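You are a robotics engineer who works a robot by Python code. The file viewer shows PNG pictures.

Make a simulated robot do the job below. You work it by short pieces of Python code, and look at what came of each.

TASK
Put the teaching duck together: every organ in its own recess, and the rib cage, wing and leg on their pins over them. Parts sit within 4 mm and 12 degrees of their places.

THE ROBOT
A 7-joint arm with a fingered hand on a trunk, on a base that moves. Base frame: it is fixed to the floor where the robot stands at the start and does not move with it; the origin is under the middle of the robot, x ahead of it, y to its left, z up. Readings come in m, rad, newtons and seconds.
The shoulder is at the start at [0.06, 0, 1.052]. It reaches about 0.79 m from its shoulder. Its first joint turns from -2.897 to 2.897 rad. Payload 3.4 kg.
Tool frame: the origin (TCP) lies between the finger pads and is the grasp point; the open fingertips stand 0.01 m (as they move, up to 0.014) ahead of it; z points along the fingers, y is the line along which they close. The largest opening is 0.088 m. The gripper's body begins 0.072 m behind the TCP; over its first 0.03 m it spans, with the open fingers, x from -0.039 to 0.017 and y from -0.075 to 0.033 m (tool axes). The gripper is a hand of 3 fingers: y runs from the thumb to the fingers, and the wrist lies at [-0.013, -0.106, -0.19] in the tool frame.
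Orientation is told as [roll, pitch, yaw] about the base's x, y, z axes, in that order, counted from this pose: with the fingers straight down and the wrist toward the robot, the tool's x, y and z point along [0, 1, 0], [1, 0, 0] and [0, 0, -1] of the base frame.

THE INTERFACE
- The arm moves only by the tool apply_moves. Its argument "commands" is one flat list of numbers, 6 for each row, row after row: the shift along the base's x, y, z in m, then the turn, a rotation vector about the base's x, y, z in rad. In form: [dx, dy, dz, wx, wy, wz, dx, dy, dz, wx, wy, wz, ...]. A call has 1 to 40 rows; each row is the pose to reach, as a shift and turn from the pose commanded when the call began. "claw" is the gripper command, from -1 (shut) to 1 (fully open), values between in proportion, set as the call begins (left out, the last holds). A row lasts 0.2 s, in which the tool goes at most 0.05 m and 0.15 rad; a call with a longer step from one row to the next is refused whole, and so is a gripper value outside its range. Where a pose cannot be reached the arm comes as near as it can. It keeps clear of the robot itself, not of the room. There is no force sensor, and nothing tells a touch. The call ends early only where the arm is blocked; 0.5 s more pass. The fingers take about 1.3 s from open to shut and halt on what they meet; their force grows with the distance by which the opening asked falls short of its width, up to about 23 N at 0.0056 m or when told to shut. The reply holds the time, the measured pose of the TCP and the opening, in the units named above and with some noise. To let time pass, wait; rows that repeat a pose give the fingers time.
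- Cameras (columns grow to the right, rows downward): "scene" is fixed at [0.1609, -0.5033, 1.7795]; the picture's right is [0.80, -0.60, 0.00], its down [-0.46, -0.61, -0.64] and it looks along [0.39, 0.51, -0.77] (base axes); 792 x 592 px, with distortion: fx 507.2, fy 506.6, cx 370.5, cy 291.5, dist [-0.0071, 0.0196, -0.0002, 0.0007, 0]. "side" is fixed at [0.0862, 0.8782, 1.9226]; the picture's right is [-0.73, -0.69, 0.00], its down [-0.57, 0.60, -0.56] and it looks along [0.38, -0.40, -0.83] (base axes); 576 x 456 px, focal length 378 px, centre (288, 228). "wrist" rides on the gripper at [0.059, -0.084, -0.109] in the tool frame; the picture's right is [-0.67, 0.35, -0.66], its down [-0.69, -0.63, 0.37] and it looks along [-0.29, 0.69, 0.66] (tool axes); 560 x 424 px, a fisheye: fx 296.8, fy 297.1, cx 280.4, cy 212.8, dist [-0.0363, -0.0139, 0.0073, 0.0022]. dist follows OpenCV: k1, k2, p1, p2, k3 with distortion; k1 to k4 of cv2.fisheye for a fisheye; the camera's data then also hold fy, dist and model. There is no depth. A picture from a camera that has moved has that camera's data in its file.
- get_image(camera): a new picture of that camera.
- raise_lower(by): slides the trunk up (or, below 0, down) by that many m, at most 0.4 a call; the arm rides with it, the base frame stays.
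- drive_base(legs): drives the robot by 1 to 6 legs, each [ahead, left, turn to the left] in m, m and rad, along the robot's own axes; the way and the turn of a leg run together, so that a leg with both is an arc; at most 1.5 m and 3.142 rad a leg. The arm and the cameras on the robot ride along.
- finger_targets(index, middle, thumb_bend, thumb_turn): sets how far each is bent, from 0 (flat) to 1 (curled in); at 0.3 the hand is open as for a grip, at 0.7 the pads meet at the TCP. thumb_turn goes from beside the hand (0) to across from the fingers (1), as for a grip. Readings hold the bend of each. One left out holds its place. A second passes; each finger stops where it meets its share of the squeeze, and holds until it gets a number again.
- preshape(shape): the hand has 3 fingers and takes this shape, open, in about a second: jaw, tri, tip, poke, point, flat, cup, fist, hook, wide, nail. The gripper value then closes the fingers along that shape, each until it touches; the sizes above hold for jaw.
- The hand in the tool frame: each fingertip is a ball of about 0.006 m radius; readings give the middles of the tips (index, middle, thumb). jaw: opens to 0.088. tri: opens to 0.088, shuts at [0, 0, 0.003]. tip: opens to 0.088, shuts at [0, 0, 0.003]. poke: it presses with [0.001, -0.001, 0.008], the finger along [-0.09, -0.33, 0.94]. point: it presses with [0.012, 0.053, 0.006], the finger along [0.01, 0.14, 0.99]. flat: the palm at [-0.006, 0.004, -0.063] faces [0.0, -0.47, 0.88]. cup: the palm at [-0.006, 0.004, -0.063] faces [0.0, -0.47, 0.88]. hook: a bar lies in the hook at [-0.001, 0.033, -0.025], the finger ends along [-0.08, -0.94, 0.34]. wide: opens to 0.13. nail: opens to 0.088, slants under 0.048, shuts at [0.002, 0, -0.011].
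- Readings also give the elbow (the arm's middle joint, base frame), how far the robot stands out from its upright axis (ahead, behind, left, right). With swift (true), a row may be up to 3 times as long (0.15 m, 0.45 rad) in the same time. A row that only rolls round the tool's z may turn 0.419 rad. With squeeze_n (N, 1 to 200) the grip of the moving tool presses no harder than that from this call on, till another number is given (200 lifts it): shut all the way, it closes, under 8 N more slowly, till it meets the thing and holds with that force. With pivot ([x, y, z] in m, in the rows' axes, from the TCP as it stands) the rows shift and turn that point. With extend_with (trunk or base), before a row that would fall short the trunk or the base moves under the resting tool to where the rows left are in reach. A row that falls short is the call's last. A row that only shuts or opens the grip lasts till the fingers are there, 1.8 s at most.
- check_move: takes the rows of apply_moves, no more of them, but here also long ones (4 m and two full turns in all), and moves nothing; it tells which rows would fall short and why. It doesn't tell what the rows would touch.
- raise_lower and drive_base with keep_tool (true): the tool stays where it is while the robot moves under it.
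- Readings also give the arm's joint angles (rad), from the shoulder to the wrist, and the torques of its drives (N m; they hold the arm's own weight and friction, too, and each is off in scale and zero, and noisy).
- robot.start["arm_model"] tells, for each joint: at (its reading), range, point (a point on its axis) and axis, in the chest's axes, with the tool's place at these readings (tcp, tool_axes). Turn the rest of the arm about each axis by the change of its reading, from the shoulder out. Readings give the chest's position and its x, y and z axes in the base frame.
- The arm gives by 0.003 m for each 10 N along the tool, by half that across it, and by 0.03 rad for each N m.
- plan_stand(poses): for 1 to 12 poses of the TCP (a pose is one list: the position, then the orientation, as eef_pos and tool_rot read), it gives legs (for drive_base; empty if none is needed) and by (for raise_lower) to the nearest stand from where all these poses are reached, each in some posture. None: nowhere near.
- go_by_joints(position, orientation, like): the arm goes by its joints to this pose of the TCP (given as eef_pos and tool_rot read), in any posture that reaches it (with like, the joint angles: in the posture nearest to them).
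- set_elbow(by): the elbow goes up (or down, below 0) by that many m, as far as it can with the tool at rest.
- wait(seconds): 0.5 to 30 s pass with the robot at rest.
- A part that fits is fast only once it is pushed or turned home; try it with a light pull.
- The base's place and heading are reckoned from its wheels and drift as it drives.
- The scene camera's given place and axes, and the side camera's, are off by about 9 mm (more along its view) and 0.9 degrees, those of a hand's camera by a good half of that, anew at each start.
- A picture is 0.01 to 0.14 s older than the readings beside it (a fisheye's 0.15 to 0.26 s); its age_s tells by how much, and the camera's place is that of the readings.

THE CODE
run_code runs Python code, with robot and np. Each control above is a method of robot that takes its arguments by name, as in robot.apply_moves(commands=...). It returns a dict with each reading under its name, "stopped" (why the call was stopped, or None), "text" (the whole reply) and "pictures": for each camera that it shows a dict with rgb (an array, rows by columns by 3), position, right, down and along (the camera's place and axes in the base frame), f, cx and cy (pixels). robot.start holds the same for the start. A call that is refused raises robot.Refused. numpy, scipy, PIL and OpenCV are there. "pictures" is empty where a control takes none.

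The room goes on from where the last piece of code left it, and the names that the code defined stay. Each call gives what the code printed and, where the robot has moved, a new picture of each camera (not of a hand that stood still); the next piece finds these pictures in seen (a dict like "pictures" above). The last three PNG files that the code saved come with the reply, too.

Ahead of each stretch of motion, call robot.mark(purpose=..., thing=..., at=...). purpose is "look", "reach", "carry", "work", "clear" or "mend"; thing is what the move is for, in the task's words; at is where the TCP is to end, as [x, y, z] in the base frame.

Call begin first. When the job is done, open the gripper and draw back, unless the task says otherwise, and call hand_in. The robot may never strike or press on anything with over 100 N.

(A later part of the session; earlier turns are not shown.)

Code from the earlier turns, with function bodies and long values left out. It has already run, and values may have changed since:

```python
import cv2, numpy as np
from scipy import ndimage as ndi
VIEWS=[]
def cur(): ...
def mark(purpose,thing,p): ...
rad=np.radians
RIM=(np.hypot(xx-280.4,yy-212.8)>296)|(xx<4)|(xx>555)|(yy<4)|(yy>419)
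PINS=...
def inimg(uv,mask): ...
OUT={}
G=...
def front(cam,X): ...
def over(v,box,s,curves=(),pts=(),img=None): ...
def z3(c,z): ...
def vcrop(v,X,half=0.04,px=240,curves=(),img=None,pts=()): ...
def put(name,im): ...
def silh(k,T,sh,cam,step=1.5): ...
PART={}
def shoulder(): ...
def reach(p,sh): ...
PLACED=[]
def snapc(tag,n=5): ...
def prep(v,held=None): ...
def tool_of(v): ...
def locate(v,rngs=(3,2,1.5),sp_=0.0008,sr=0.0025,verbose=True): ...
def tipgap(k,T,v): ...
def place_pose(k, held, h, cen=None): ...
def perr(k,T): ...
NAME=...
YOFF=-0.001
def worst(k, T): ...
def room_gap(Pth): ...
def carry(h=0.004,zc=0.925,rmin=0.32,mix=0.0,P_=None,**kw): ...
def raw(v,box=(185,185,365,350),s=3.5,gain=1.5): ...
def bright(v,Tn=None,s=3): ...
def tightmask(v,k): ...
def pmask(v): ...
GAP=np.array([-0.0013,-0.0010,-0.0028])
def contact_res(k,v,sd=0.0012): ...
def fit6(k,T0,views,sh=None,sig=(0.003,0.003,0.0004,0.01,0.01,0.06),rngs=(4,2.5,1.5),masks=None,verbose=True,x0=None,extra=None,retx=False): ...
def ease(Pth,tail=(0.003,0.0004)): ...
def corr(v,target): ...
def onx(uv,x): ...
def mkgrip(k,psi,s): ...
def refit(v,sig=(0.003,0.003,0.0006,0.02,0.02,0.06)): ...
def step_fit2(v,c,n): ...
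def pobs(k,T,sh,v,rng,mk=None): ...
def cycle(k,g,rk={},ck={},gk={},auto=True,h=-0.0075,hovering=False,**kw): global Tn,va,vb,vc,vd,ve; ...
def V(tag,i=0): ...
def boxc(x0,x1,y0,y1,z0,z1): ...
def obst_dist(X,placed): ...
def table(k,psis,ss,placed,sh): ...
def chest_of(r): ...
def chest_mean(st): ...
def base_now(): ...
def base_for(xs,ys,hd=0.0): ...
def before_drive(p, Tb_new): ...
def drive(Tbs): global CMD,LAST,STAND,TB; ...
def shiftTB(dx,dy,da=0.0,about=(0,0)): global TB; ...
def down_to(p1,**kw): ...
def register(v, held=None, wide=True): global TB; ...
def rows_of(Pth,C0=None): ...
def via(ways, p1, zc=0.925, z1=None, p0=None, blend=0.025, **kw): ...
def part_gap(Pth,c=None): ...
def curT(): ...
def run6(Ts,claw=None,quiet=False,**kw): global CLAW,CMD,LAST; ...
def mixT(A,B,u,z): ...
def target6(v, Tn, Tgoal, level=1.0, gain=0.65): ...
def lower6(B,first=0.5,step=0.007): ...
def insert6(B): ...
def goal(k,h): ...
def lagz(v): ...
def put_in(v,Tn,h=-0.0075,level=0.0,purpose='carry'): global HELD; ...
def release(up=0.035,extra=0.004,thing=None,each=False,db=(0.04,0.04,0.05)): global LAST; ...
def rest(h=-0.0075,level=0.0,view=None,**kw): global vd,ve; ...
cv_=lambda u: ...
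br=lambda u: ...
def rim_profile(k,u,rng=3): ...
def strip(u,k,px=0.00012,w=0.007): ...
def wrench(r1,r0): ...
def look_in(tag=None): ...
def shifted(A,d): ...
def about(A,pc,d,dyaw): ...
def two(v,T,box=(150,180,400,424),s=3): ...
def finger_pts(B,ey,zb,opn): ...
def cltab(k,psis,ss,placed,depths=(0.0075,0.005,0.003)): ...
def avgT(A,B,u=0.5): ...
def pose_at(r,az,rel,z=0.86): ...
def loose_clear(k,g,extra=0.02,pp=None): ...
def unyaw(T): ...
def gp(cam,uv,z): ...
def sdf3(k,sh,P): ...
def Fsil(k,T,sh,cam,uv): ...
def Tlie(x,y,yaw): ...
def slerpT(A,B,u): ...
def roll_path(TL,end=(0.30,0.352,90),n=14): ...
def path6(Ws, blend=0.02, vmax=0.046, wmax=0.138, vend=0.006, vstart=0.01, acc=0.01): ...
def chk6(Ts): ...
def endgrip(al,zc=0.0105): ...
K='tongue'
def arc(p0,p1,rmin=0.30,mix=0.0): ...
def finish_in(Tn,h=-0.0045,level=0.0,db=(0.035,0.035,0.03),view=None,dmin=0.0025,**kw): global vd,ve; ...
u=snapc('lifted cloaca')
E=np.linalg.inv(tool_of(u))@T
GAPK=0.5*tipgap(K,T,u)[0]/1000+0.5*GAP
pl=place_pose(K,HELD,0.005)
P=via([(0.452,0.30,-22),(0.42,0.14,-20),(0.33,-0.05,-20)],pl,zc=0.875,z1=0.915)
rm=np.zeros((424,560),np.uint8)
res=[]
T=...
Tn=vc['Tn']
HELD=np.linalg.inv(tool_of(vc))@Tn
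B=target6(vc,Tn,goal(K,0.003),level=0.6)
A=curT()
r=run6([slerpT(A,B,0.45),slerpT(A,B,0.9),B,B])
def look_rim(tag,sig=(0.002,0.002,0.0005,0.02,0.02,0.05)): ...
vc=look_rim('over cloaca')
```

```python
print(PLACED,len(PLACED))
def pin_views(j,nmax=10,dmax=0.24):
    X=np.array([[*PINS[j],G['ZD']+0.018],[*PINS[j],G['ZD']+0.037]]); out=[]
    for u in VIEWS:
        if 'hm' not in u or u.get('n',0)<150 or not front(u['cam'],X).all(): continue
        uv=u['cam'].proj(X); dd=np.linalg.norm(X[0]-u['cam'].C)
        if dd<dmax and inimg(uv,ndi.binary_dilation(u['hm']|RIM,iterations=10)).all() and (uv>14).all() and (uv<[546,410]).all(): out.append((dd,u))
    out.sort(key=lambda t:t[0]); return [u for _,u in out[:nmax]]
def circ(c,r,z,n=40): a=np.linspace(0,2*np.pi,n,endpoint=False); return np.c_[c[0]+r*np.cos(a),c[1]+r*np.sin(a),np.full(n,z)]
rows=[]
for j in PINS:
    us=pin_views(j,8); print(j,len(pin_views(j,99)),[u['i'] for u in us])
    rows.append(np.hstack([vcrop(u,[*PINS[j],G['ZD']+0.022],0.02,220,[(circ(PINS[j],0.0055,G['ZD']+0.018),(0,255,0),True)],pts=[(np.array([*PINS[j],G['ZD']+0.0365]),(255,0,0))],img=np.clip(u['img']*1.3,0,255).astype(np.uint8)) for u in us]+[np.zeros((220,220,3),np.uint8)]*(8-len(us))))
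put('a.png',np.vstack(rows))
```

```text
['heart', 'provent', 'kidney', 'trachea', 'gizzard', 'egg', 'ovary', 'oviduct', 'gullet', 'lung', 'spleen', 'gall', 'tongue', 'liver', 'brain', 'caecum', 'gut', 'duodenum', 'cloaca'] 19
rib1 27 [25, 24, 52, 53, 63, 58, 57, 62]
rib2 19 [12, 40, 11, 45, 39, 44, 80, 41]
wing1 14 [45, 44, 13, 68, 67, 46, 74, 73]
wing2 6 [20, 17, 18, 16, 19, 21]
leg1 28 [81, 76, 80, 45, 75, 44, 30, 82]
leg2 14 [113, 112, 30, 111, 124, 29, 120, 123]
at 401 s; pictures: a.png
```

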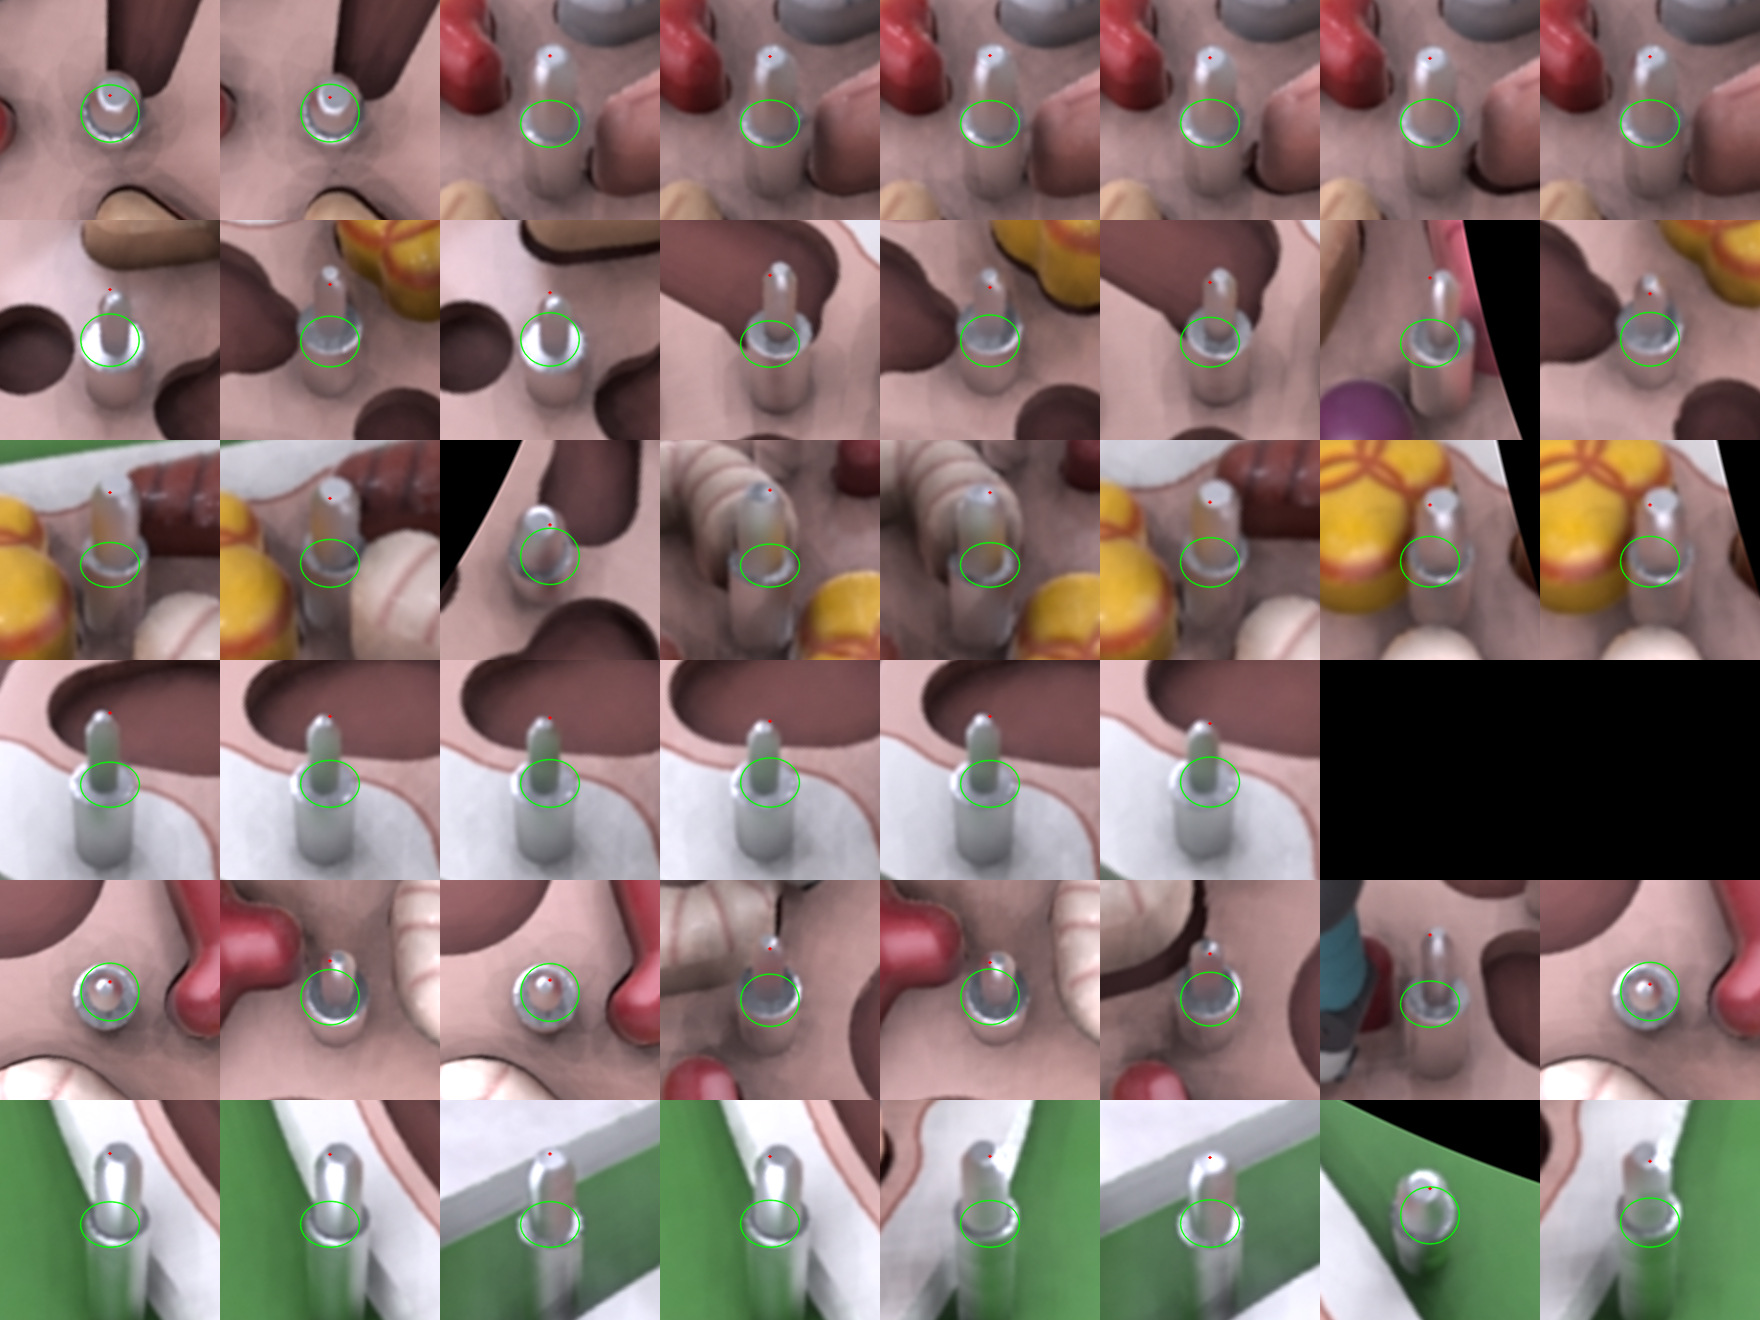

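```python
THICK={'rib1':1,'rib2':0,'wing1':1,'wing2':0,'leg1':0,'leg2':1}
def grad(u):
    if 'GXY' not in u:
        I=np.log(u['img']+25); u['GXY']=np.stack([ndi.gaussian_filter(I,(0.6,0.6,0),order=(0,1,0)),ndi.gaussian_filter(I,(0.6,0.6,0),order=(1,0,0))],-1).astype(np.float32).reshape(I.shape[0],I.shape[1],6)
    return u['GXY']
def samp6(Im,uv):
    return np.stack([ndi.map_coordinates(Im[...,c],[uv[...,1],uv[...,0]],order=1,mode='nearest') for c in range(Im.shape[2])],-1)
def edgeE(u,X,N):
    uv=u['cam'].proj(X); t=u['cam'].proj(X+N*1e-4)-uv; n=np.stack([-t[...,1],t[...,0]],-1); n/=np.linalg.norm(n,axis=-1,keepdims=True)+1e-12
    g=samp6(grad(u),uv).reshape(*uv.shape[:-1],3,2); return np.sqrt(np.linalg.norm((g*n[...,None,:]).sum(-1),axis=-1)+1e-4)
def pin_terms(u,c,rp,rc,zc,rpost):
    d=np.r_[c-u['cam'].C[:2],0]; el=(u['cam'].C[2]-G['ZD']-0.02)/np.linalg.norm(d); d/=np.linalg.norm(d); s=np.array([-d[1],d[0],0]); C0=np.r_[c,G['ZD']]; Z=np.array([0,0,1.])
    a=np.linspace(-2.0,2.0,21); col=C0+Z*zc+rc*(-np.cos(a)[:,None]*d+np.sin(a)[:,None]*s); colT=np.sin(a)[:,None]*d+np.cos(a)[:,None]*s
    X=[col];T=[colT]; w=[np.ones(len(a))]; ws=min(1,1.2/el)
    for sg in(-1,1):
        z=np.linspace(0.024,0.034,7); X.append(C0+sg*rp*s+z[:,None]*Z); T.append(np.tile(Z,(7,1))); w.append(np.full(7,1.3*ws))
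        z=np.linspace(0.003,0.013,6); X.append(C0+sg*rpost*s+z[:,None]*Z); T.append(np.tile(Z,(6,1))); w.append(np.full(6,0.7*ws))
    return np.vstack(X),np.vstack(T),np.concatenate(w)
def pinE(j,us,c,sp):
    return np.array([ (lambda X,T,w:(edgeE(u,X,T)*w).sum())(*pin_terms(u,c,sp[THICK[j]],sp[2],sp[3],sp[4])) for u in us])
def diverse(us,j,n=14):
    out=[]
    for u in us:
        if all(np.linalg.norm(u['cam'].C-w['cam'].C)>0.012 for w in out): out.append(u)
    return out[:n]
PV={j:diverse(pin_views(j,99,0.26),j) for j in PINS}; print({j:len(x) for j,x in PV.items()})
from scipy.optimize import minimize
sp=np.array([0.003,0.0044,0.006,0.0185,0.0053]); PN={j:np.array(PINS[j],float) for j in PINS}
for it in range(2):
    for j in PINS:
        st=0.0005 if it==0 else 0.0002; gx=np.arange(-5,6)*st; best=max(((pinE(j,PV[j],PN[j]+[a,b],sp).sum(),a,b) for a in gx for b in gx)); PN[j]=PN[j]+best[1:]
    f=lambda s:-sum(pinE(j,PV[j],PN[j],s*1e-3).sum() for j in PINS)
    sp=minimize(f,sp*1e3,method='Nelder-Mead',options=dict(maxfev=120,initial_simplex=np.vstack([sp*1e3,sp*1e3+np.diag([.3,.3,.3,.8,.3])]))).x*1e-3
    print(sp.round(5),{j:((PN[j]-PINS[j])*1000).round(1).tolist() for j in PINS})
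print('spacing',[round(np.linalg.norm(PN[a+'1']-PN[a+'2'])*1000,2) for a in('rib','wing','leg')])
```

```text
{'rib1': 9, 'rib2': 14, 'wing1': 11, 'wing2': 5, 'leg1': 14, 'leg2': 13}
[0.0028 0.0041 0.0061 0.0194 0.006 ] {'rib1': [1.5, 1.0], 'rib2': [2.0, -0.5], 'wing1': [1.5, -1.5], 'wing2': [1.0, -1.0], 'leg1': [1.0, -1.0], 'leg2': [1.0, -0.5]}
[0.0028 0.0041 0.0061 0.0195 0.006 ] {'rib1': [1.5, 0.8], 'rib2': [2.0, -0.7], 'wing1': [1.1, -1.3], 'wing2': [0.8, -1.2], 'leg1': [1.0, -0.8], 'leg2': [1.2, -0.7]}
spacing [np.float64(102.82), np.float64(128.26), np.float64(130.21)]
at 401 s; pictures: none, as the robot has not moved
```

```python
def pin_curves(u,j,c=None):
    c=PN[j] if c is None else c; X,T,w=pin_terms(u,c,sp[THICK[j]],sp[2],sp[3],sp[4]); return [(X[:21],(0,255,0),False),(X[21:28],(0,255,255),False),(X[34:41],(0,255,255),False),(X[28:34],(255,255,0),False),(X[41:47],(255,255,0),False)]
rows=[]
for j in PINS:
    us=sorted(PV[j],key=lambda u:np.arctan2(*(PN[j]-u['cam'].C[:2]))); us=[us[int(i)] for i in np.linspace(0,len(us)-1,min(8,len(us))).round()]
    rows.append(np.hstack([vcrop(u,[*PN[j],G['ZD']+0.022],0.02,220,pin_curves(u,j),pts=[(np.array([*PN[j],G['ZD']+0.037]),(255,0,0))],img=np.clip(u['img']*1.3,0,255).astype(np.uint8)) for u in us]+[np.zeros((220,220,3),np.uint8)]*(8-len(us))))
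put('a.png',np.vstack(rows))
```

```text
at 401 s; pictures: a.png
```

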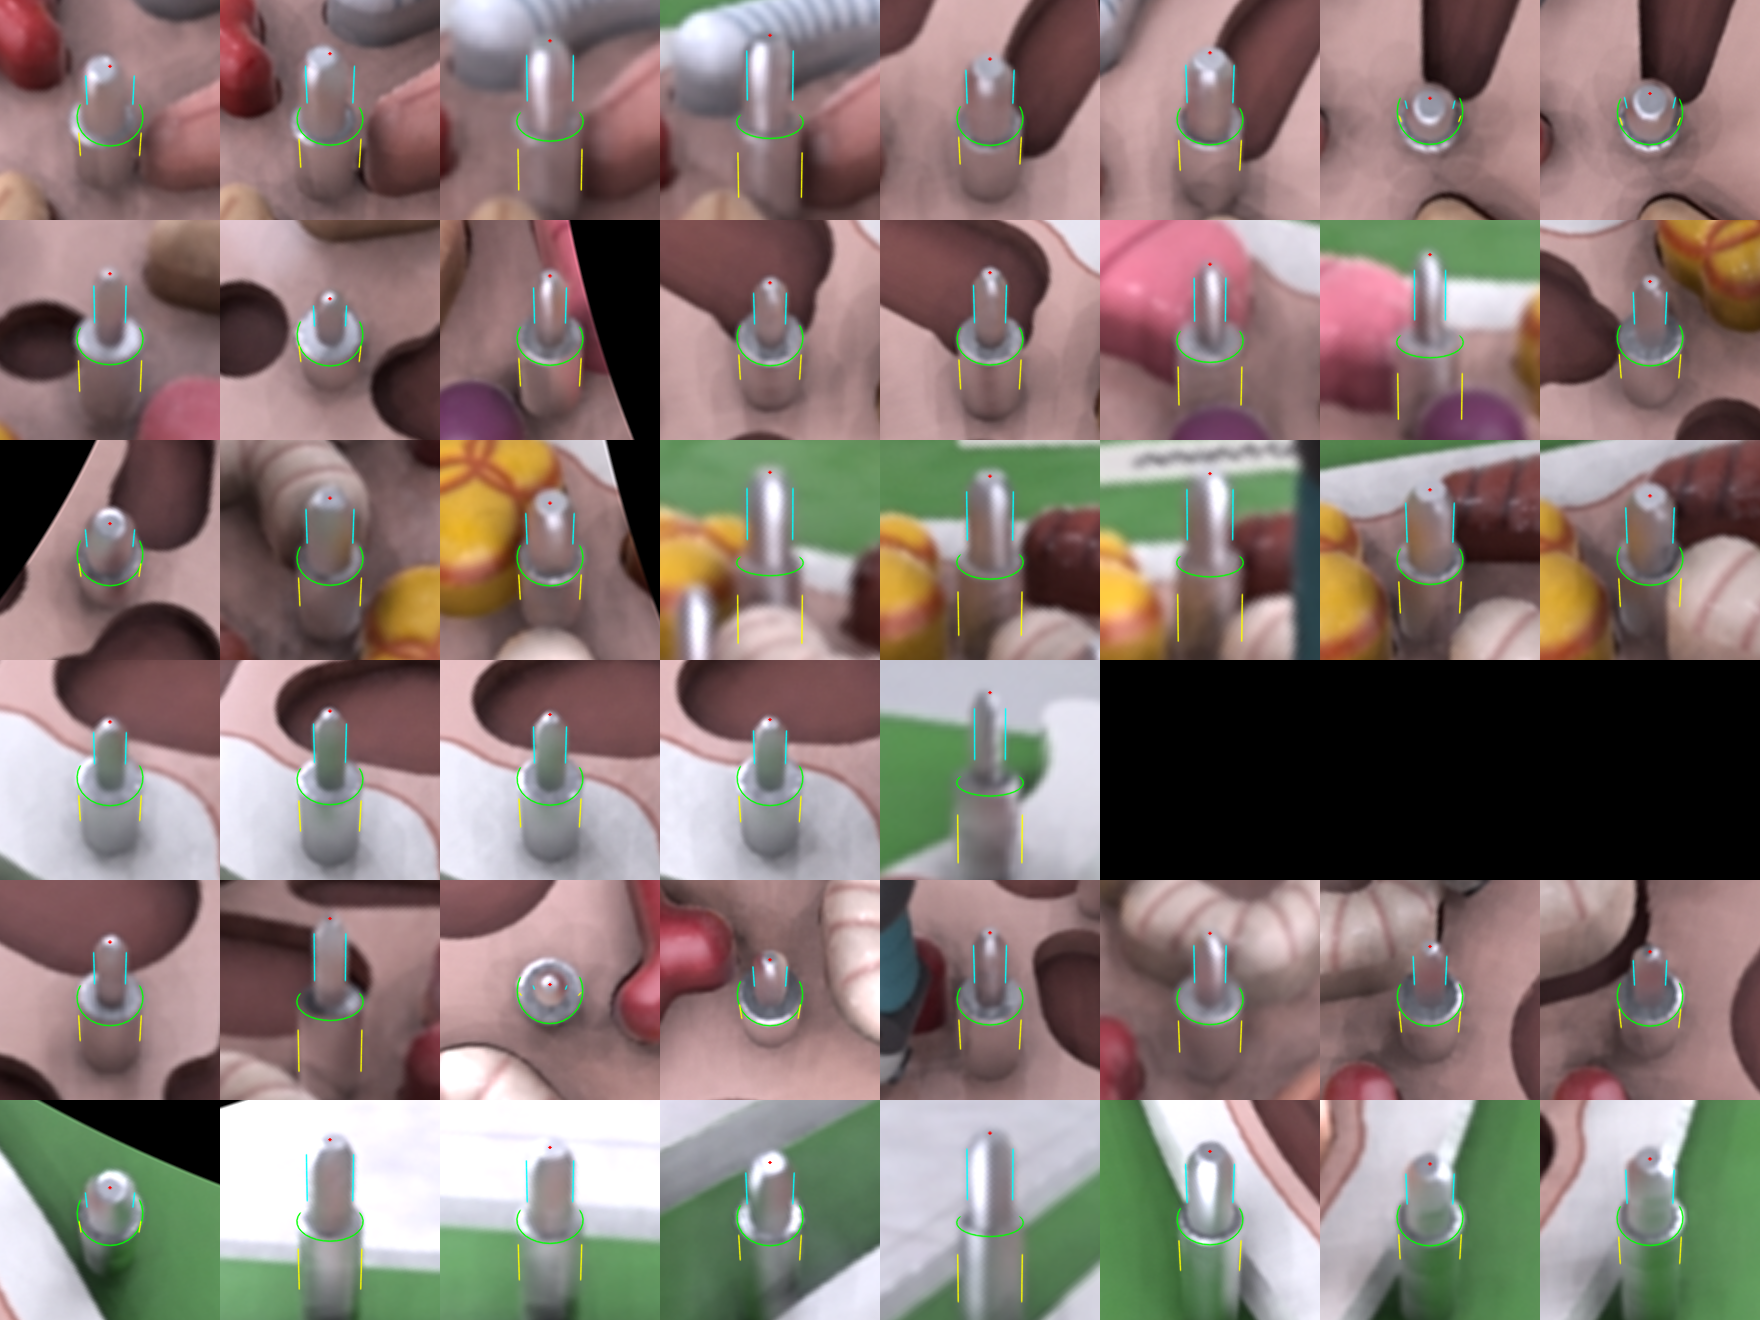

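```python
j='rib1'; us=[u for u in PV[j] if np.linalg.norm(u['cam'].C[:2]-PN[j])<0.11]; c0=np.array(PINS[j])+[0.00025,0.0007]; gx=np.arange(-3,4)*0.0002
best=max(((pinE(j,us,c0+[a,b],sp).sum(),a,b) for a in gx for b in gx)); print(len(us),best); PN[j]=c0+best[1:]
PINS0=dict(PINS)
for j in PN: PINS[j]=tuple(PN[j])
print({j:np.round(p,4).tolist() for j,p in PN.items()},[round(np.linalg.norm(PN[a+'1']-PN[a+'2'])*1000,2) for a in('rib','wing','leg')])
COVC={'rib':(0.117,0.567),'leg':(0.56,0.45),'wing':(0.58,-0.41)}
def cover_views(k,n=6,dmax=0.33):
    X=np.array([[*COVC[k],0.81]]); out=[]
    for u in VIEWS:
        if 'hm' not in u or not front(u['cam'],X)[0]: continue
        Xs=circ(COVC[k],0.045,0.81,24); fr=inimg(u['cam'].proj(Xs),u['hm']|RIM).mean(); d=X[0]-u['cam'].C; dd=np.linalg.norm(d)
        if dd<dmax and fr>0.3: out.append((dd/np.sqrt(-d[2]/dd)/fr,u))
    out.sort(key=lambda t:t[0]); o=[]
    for _,u in out:
        if all(np.linalg.norm(u['cam'].C-w['cam'].C)>0.02 for w in o): o.append(u)
    return o[:n]
def topview(u,c,z,half=0.09,res=0.0005,gain=1.25):
    a=np.arange(-half,half,res); X=np.stack([c[0]-a[:,None]+0*a[None],c[1]-a[None]+0*a[:,None],np.full((len(a),len(a)),z)],-1); uv=u['cam'].proj(X).astype(np.float32)
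    return cv2.remap(np.clip(u['img']*gain,0,255).astype(np.uint8),uv[...,0],uv[...,1],cv2.INTER_CUBIC)
rows=[]; CV={}
for k in COVC:
    CV[k]=cover_views(k,5); print(k,[(u['i'],u['tag']) for u in CV[k]]); rows.append(np.hstack([topview(u,COVC[k],0.811) for u in CV[k]]+[np.zeros((360,360,3),np.uint8)]*(5-len(CV[k]))))
put('a.png',np.vstack(rows))
```

```text
7 (np.float64(92.99473699766396), np.float64(0.0006000000000000001), np.float64(-0.0006000000000000001))
{'rib1': [0.2225, 0.1064], 'rib2': [0.2284, 0.0045], 'wing1': [0.2433, -0.0634], 'wing2': [0.2566, -0.191], 'leg1': [0.1921, -0.0755], 'leg2': [0.0624, -0.0875]} [np.float64(102.15), np.float64(128.26), np.float64(130.21)]
rib [(97, 'grip liver'), (96, 'hover liver'), (83, 'hover tongue')]
leg [(109, 'hover caecum'), (110, 'grip caecum'), (129, 'lifted cloaca'), (78, 'hover gall'), (79, 'grip gall')]
wing [(28, 'grip gizzard')]
at 401 s; pictures: a.png
```

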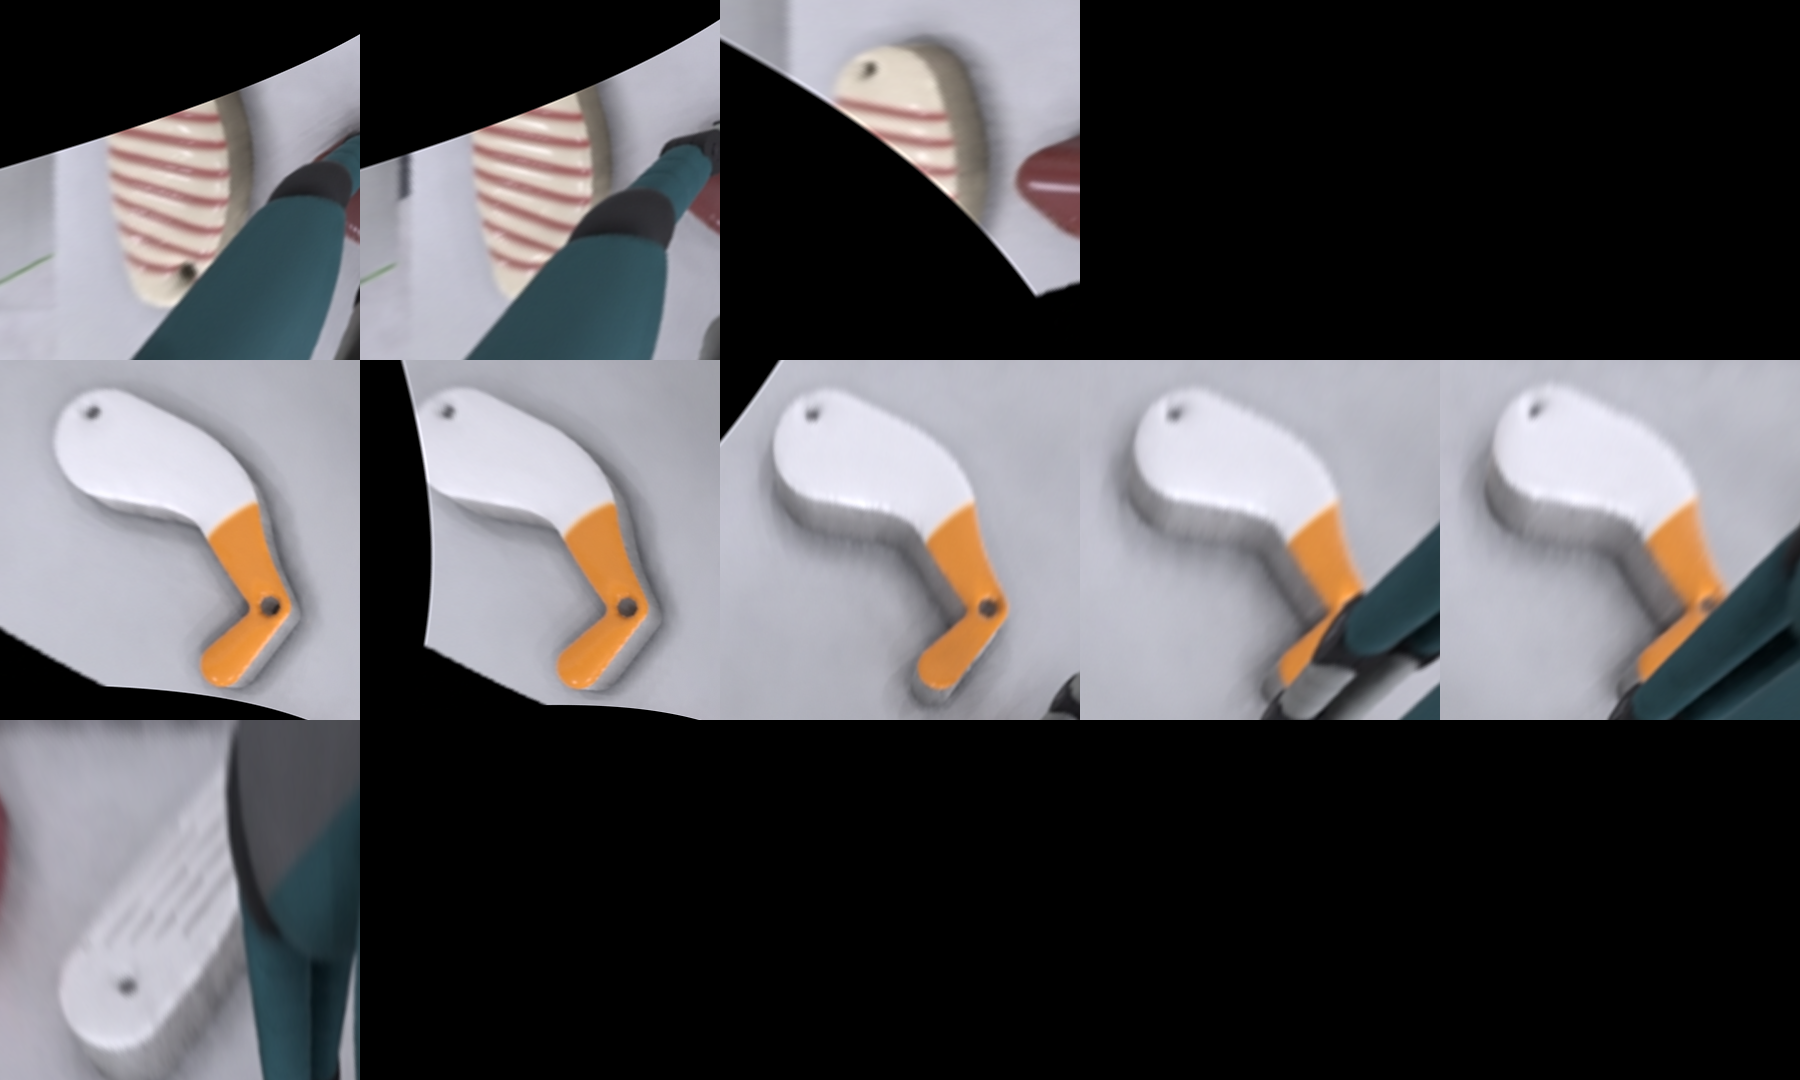

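```python
ims=[]
for i,X in ((109,(0.505,0.415,0.806)),(129,(0.49,0.43,0.806)),(V('grip lung')['i'],(0.535,-0.365,0.806)),(V('hover lung')['i'],(0.528,-0.37,0.806)),(97,(0.12,0.54,0.806)),(V('tongue up')['i'],(0.50,0.42,0.806))):
    u=VIEWS[i]; ims.append(vcrop(u,X,0.032,440,img=np.clip(u['img']*1.25,0,255).astype(np.uint8)))
put('a.png',np.vstack([np.hstack(ims[:3]),np.hstack(ims[3:])]))
print(YOFF)
```

```text
-0.001
at 401 s; pictures: a.png
```

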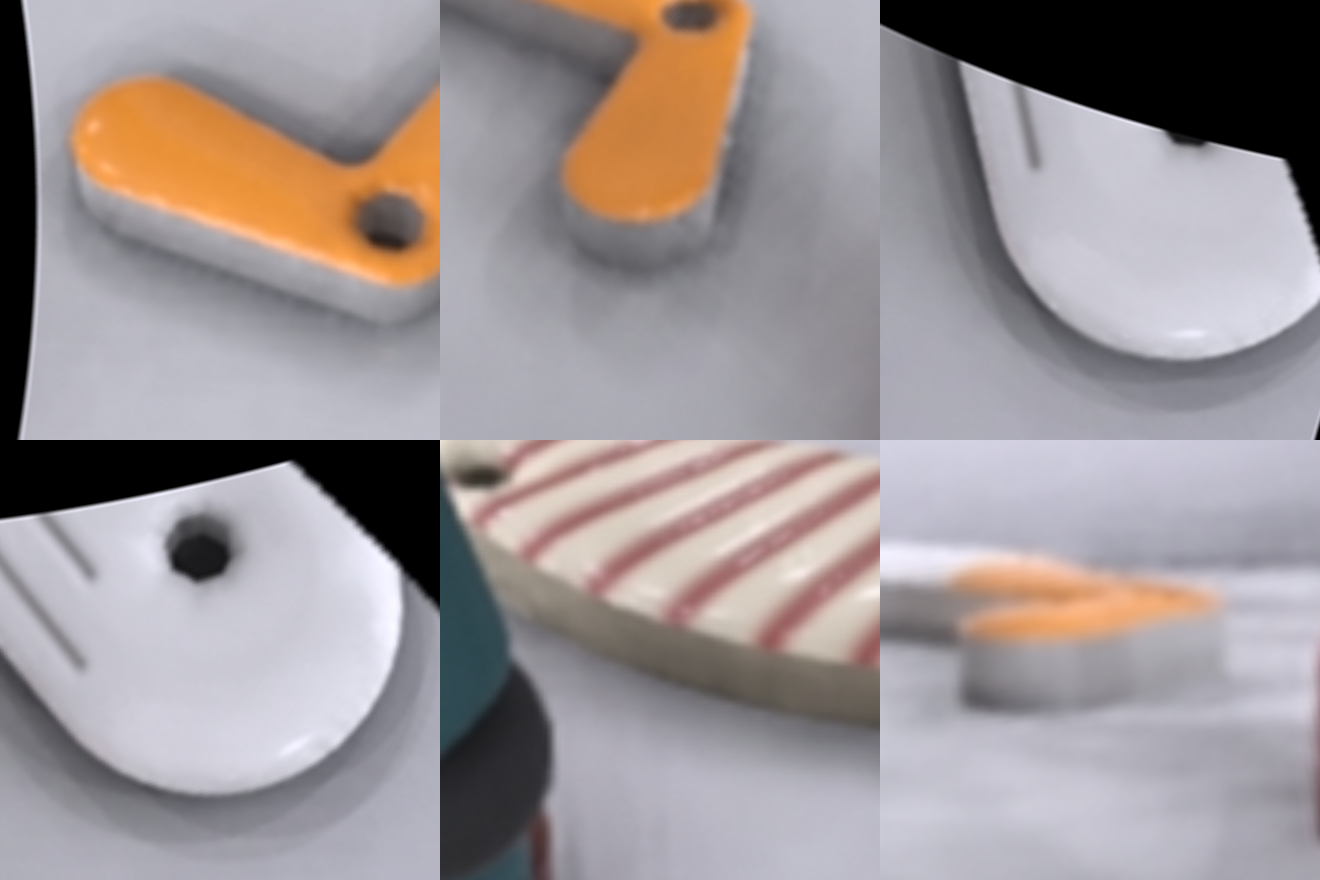

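```python
import inspect
names=[k for k,v in globals().items() if callable(v) and getattr(v,'__module__',None) in ('__main__',None,__name__) and not k.startswith('_')]
out=[]
for k in names:
    try: out.append(k+str(inspect.signature(globals()[k])))
    except Exception as e: pass
print('; '.join(out))
print(len(VIEWS)); print(cur(), shoulder())
```

```text
save(name, img, box=None, s=3); grab(cam, n=1); Cam(p=None); tri(obs); grid(name, img, box, s=4, step=10, marks=None); mod(c, p); ortho(img, cam, z, x0, x1, y0, y1, res_, T=None); T2(x, y, a, z=0); xf(T, X); camT(c, T); oimg(img, cam, z, box, r=0.0005, step=0.02, lab=True); rodr(a, t); fk(q, full=False); Rtool(rpy); rpy_of(R); pose(p, rpy); ik(Tt, q, it=60); drawbox(img, cam, Bx, bx, s); rd(r); show(r); leg_to(Tcur, Ttar); snap(tag, n=6, cam='wrist'); cur(); wrap(a); path(way, vmax=0.045, wmax=0.135, blend=0.03, vend=0.012, vstart=0.012, acc=0.012); rows_of(Pth, C0=None); run(Pth, claw=None, quiet=False, **kw); chk(Pth); mark(purpose, thing, p); Tof(c); wcam(Ttool, he=None); P4(p); sim(p); chestT(); ik_up(p, j6=1, Tc=None); gbj(p, like); resample(c, step, closed=True); ccw(c); normals(c); samp(img, uv, order=1); edge_search(ch, uv, n, rng, sig=0.6); lum(img); pinmask(cam, shape, rr=0.0075); Tmeas(v); darksdf(img, th=None); inimg(uv, mask); line_feats(G); green(img); occl_duck(cam, X); SDF(c, res=0.0004, pad=0.03); BSD(p); vmask(v); imnorm(cam, X, N); front(cam, X); observe(v, rng, skip=()); feat_pts(key, Gx, lf, idx); dT(p); BA(views, rng, shape=True, iters=2, verbose=True); over(v, box, s, curves=(), pts=(), img=None); z3(c, z); allcurves(); obspts(v); pincrops(curves=None, views=None, px=170); vcrop(v, X, half=0.04, px=240, curves=(), img=None, pts=()); sheet(ims, n); put(name, im); centroid(c); rebuild(); levels(sh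); Fsil(k, T, sh, cam, uv); roi(k, T, sh, cam, pad=6); silh(k, T, sh, cam, step=1.5); chroma(img); feat(v, k); color_edges(Fi, uv, n, rng, sig=0.6); pmask(v); pobs(k, T, sh, v, rng, mk=None); Tp(p, z=None); init_part(k, views); polymask(sh, P); fit_part(k, p, sh, views, rngs=(2.5, 1.5), shape=True, zfree=False); pcrop(k, v, T=None, px=200, half=None, sh=None); toolcam(he=None); ball(cam, X, r=0.006); enh(v); crop_ray(v, X, half, px, q); shoulder(); contacts(k, psi, s, c=0.0015, sd=None); obst_dist(X, placed); finger_pts(B, ey, zb, opn); reach(p, sh); to_pick(k, g, pp=None); plan_grips(k, placed, sh1, sh2=None, smax=0.018, top=4, wmax=0.064, dmax=0.552, dmin=0.23, relmax=162, show=True, psis=None); gripimg(g, placed=(), px=240, half=0.06); nrm4(d); timed(W, blend=0.025, vmax=0.046, wmax=0.138, vend=0.008, vstart=0.01, acc=0.01); arc(p0, p1, rmin=0.3, mix=0.0); transit(p1, zc=0.92, p0=None, rmin=0.3, mix=0.0, z1=None, blend=0.025, **kw); claw_of(w); planview(Pth, name='p.png'); snapc(tag, n=5); handmask(tips); partmask(k, T, cam, shape=(424, 560), grow=0.002); seatT(k); prep(v, held=None); setgamma(v, gm); lin(v); refine_lin(v, uv, n, rng=1.5, sig=None); ndtr(*args, **kwargs); step_basis(t0, sg); step_fit(v, uv, n, sg=None, rng=1.5, lam=0.5, full=False); ZTab(); tool_of(v); p4_of(T); corr(v, target); descend(p1, first=0.5); locate(v, rngs=(3, 2, 1.5), sp_=0.0008, sr=0.0025, verbose=True); fit6(k, T0, views, sh=None, sig=(0.003, 0.003, 0.0004, 0.01, 0.01, 0.06), rngs=(4, 2.5, 1.5), masks=None, verbose=True, x0=None, extra=None, retx=False); tipgap(k, T, v); place_pose(k, held, h, cen=None); safe(Pth); perr(k, T); move_part(v, k, Tn, h, cen=None, yaw=0.0, gain=0.65); insert(p1); look_held(tag, sig=(0.003, 0.003, 0.0006, 0.02, 0.02, 0.06), n=6); heldimg(v, Tn, s=4, box=(150,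 160, 370, 380)); release(up=0.035, extra=0.004, thing=None, each=False, db=(0.04, 0.04, 0.05)); below_rim(k, v, T, sh); check_seat(k, v=None); mkview(p, like); ease(Pth, tail=(0.003, 0.0004)); reach_part(k, g, up=0.025, extra=0.02, zc=0.915, rmin=0.32, mix=0.3, P_=None, **kw); see_part(k); grip(v, gh=None, sq=8); carry(h=0.004, zc=0.925, rmin=0.32, mix=0.0, P_=None, **kw); worst(k, T); small(v, Tn=None, s=3); best_any(k, placed); put_in(v, Tn, h=-0.0075, level=0.0, purpose='carry'); finish(**kw); tilt(T); cycle(k, g, rk={}, ck={}, gk={}, auto=True, h=-0.0075, hovering=False, **kw); room_gap(Pth); raw(v, box=(185, 185, 365, 350), s=3.5, gain=1.5); multi_fit(k, T0, v, Rt, mk=None, sig=(0.004, 0.004, 0.0005, 0.02, 0.02, 0.08), dxs=(-0.004, 0, 0.004), das=(0,), verbose=True); bright(v, Tn=None, s=3); cfeat(img); silmask(k, T, v, sh=None); fgprob(k, v, T, refs); region_fit(k, T0, v, Pm, sig, x0=None, extra=None, ss=(0.0015, 0.0008, 0.0004)); rim_mask(k, v, T); track(k, v, T0, refs, sig, contact=True, mk0=None); pimg(v, s=3); thumbzone(tips); tightmask(v, k); contact_res(k, v, sd=0.0012); mkTT(T0); wedge(g); getc(k, psi, s); wide(v, Tn=None, s=2, box=(110, 110, 440, 424)); onx(uv, x); mkgrip(k, psi, s); refit(v, sig=(0.003, 0.003, 0.0006, 0.02, 0.02, 0.06)); step_fit2(v, c, n); rest(h=-0.0075, level=0.0, view=None, **kw); V(tag, i=0); boxc(x0, x1, y0, y1, z0, z1); table(k, psis, ss, placed, sh); chest_of(r); chest_mean(st); base_now(); base_for(xs, ys, hd=0.0); before_drive(p, Tb_new); drive(Tbs); shiftTB(dx, dy, da=0.0, about=(0, 0)); down_to(p1, **kw); register(v, held=None, wide=True); via(ways, p1, zc=0.925, z1=None, p0=None, blend=0.025, **kw); part_gap(Pth, c=None); curT(); run6(Ts, claw=None, quiet=False, **kw); mixT(A, B, u, z); target6(v, Tn, Tgoal, level=1.0, gain=0.65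); lower6(B, first=0.5, step=0.007); insert6(B); goal(k, h); lagz(v); cv_(u); br(u); rim_profile(k, u, rng=3); strip(u, k, px=0.00012, w=0.007); wrench(r1, r0); look_in(tag=None); shifted(A, d); f(s); about(A, pc, d, dyaw); two(v, T, box=(150, 180, 400, 424), s=3); cltab(k, psis, ss, placed, depths=(0.0075, 0.005, 0.003)); avgT(A, B, u=0.5); pose_at(r, az, rel, z=0.86); loose_clear(k, g, extra=0.02, pp=None); unyaw(T); gp(cam, uv, z); Fsil0(k, T, sh, cam, uv); sdf3(k, sh, P); Tlie(x, y, yaw); endgrip(al, zc=0.0105); slerpT(A, B, u); roll_path(TL, end=(0.3, 0.352, 90), n=14); path6(Ws, blend=0.02, vmax=0.046, wmax=0.138, vend=0.006, vstart=0.01, acc=0.01); chk6(Ts); finish_in(Tn, h=-0.0045, level=0.0, db=(0.035, 0.035, 0.03), view=None, dmin=0.0025, **kw); look_rim(tag, sig=(0.002, 0.002, 0.0005, 0.02, 0.02, 0.05)); pin_views(j, nmax=10, dmax=0.24); circ(c, r, z, n=40); grad(u); samp6(Im, uv); edgeE(u, X, N); pin_terms(u, c, rp, rc, zc, rpost); pinE(j, us, c, sp); diverse(us, j, n=14); pin_curves(u, j, c=None); cover_views(k, n=6, dmax=0.33); topview(u, c, z, half=0.09, res=0.0005, gain=1.25)
134
[ 0.1997 -0.2283  0.8792 -0.2367] [0.0852 0.2839 1.1085]
at 401 s; pictures: none, as the robot has not moved
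```

```python
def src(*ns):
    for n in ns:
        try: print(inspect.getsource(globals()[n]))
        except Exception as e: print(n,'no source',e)
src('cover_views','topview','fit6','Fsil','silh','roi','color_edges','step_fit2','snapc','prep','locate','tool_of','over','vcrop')
```

```text
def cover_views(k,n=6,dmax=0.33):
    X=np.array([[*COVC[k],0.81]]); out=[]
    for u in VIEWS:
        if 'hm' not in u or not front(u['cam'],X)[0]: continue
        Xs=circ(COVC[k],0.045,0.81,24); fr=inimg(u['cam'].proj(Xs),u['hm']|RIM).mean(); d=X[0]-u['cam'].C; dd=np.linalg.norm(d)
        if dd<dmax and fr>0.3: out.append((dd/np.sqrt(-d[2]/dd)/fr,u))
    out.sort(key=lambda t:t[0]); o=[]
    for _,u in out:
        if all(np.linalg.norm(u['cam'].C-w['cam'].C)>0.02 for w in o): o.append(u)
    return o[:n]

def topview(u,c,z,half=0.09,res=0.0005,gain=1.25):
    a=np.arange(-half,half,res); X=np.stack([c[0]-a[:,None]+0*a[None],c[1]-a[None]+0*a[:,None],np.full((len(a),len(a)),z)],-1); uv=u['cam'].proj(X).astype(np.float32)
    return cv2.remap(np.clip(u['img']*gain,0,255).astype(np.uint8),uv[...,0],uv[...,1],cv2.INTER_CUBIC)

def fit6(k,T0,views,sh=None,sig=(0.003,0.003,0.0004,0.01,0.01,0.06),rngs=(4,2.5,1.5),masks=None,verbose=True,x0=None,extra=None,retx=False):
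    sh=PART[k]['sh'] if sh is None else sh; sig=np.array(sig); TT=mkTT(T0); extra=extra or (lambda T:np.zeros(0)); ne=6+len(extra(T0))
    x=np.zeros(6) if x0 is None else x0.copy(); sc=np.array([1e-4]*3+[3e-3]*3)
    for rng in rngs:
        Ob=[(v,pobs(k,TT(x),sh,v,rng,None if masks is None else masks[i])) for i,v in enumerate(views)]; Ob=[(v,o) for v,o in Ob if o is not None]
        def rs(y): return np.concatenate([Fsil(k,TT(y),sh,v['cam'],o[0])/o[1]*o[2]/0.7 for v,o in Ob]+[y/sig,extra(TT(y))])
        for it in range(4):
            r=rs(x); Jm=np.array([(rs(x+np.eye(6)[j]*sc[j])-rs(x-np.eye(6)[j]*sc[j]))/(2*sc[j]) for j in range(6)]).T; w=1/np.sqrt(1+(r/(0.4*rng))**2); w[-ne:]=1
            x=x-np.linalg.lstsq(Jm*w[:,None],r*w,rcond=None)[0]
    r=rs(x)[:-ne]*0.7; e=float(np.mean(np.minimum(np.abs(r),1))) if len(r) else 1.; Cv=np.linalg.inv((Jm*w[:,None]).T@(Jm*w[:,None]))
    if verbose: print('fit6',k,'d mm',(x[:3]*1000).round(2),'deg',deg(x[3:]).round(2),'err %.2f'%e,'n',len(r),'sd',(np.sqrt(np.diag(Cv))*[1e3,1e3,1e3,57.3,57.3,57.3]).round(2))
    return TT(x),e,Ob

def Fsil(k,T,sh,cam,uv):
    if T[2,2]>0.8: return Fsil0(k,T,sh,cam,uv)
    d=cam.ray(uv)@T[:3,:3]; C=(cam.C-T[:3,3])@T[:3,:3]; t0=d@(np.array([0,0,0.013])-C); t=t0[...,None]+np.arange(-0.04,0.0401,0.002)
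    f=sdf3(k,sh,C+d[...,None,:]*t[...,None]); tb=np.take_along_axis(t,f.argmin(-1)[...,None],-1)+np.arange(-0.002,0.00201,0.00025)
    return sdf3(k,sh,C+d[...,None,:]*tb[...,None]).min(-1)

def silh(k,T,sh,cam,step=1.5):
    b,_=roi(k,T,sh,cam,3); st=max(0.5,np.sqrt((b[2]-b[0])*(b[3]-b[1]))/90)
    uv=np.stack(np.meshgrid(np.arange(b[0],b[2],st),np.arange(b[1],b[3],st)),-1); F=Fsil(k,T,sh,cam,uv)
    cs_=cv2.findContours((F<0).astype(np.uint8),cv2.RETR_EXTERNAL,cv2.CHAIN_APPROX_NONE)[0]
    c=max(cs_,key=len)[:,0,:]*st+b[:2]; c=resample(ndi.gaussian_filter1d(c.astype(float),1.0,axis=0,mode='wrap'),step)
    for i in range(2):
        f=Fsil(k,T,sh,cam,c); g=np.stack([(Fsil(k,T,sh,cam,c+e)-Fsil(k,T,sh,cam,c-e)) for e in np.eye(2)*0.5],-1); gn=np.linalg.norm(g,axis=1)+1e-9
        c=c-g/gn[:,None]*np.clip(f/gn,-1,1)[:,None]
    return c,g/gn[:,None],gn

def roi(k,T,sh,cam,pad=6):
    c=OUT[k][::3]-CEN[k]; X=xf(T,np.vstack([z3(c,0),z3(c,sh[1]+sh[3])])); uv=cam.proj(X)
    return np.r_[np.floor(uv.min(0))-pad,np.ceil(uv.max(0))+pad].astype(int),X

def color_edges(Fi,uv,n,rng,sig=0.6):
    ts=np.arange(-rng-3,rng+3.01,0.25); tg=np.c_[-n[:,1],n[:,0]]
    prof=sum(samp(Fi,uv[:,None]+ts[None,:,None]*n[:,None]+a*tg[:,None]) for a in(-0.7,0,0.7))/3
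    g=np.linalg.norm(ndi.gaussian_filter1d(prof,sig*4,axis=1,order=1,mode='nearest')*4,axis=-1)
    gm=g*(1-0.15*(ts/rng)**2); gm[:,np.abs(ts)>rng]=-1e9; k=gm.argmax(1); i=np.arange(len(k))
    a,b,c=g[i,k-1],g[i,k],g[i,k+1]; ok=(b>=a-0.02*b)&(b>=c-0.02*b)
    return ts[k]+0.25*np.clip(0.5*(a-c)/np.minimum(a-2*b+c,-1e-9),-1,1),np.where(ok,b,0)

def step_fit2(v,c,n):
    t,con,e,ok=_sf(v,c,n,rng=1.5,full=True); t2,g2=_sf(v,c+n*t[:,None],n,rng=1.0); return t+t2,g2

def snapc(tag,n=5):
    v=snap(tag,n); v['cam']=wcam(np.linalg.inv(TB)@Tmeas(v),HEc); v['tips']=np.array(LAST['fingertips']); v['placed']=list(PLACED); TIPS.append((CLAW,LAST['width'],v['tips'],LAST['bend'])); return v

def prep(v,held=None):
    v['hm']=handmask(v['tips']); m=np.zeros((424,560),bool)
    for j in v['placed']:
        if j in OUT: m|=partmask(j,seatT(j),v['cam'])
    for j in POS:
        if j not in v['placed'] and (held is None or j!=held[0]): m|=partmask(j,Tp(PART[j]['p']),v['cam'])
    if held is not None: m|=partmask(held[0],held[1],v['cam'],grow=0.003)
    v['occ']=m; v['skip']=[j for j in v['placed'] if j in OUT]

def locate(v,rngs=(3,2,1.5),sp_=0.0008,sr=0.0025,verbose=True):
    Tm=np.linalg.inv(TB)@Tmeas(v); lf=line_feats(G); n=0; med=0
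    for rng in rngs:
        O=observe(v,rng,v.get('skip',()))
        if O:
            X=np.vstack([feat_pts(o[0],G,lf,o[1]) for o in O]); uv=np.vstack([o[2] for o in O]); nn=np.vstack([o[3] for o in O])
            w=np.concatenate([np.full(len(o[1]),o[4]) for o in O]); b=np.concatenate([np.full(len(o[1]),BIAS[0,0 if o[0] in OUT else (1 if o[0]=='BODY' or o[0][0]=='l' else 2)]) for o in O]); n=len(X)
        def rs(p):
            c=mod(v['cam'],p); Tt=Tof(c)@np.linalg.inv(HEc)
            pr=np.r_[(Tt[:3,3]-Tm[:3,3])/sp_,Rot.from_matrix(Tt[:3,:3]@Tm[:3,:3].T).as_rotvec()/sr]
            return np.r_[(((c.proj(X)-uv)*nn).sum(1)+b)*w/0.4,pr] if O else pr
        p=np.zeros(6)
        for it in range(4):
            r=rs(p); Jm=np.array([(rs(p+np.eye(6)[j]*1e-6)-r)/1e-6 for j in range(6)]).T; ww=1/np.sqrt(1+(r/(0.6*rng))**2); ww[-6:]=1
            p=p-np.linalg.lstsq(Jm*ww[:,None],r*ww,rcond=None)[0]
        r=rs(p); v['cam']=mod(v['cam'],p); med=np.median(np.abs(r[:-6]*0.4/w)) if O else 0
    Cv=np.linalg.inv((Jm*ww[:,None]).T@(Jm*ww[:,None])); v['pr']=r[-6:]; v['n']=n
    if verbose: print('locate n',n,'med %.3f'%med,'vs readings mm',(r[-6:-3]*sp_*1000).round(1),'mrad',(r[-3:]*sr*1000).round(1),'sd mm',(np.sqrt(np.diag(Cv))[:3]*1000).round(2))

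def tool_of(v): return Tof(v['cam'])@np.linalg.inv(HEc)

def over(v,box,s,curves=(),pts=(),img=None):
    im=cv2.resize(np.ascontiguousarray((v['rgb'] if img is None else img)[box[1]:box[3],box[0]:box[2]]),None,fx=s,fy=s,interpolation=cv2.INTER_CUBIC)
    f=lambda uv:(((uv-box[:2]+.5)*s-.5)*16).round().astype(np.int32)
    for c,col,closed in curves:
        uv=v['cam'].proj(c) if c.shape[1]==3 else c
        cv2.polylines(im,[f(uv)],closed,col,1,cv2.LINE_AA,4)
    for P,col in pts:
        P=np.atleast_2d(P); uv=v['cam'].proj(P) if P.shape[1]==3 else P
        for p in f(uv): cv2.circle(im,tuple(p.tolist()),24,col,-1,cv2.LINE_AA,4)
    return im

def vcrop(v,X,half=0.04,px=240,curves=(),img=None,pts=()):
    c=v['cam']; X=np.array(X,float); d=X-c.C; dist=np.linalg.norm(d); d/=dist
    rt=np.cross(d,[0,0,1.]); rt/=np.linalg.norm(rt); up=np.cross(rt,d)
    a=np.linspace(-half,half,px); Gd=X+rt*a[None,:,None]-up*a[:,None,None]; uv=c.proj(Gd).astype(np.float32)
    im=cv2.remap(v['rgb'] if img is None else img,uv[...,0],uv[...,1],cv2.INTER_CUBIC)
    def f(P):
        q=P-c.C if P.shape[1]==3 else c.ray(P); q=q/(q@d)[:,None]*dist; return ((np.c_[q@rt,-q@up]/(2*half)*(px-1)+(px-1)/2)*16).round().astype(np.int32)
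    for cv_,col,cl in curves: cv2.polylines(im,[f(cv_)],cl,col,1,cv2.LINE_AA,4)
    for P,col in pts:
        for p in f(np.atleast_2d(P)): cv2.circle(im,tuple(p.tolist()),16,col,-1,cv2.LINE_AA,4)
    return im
at 401 s; pictures: none, as the robot has not moved
```

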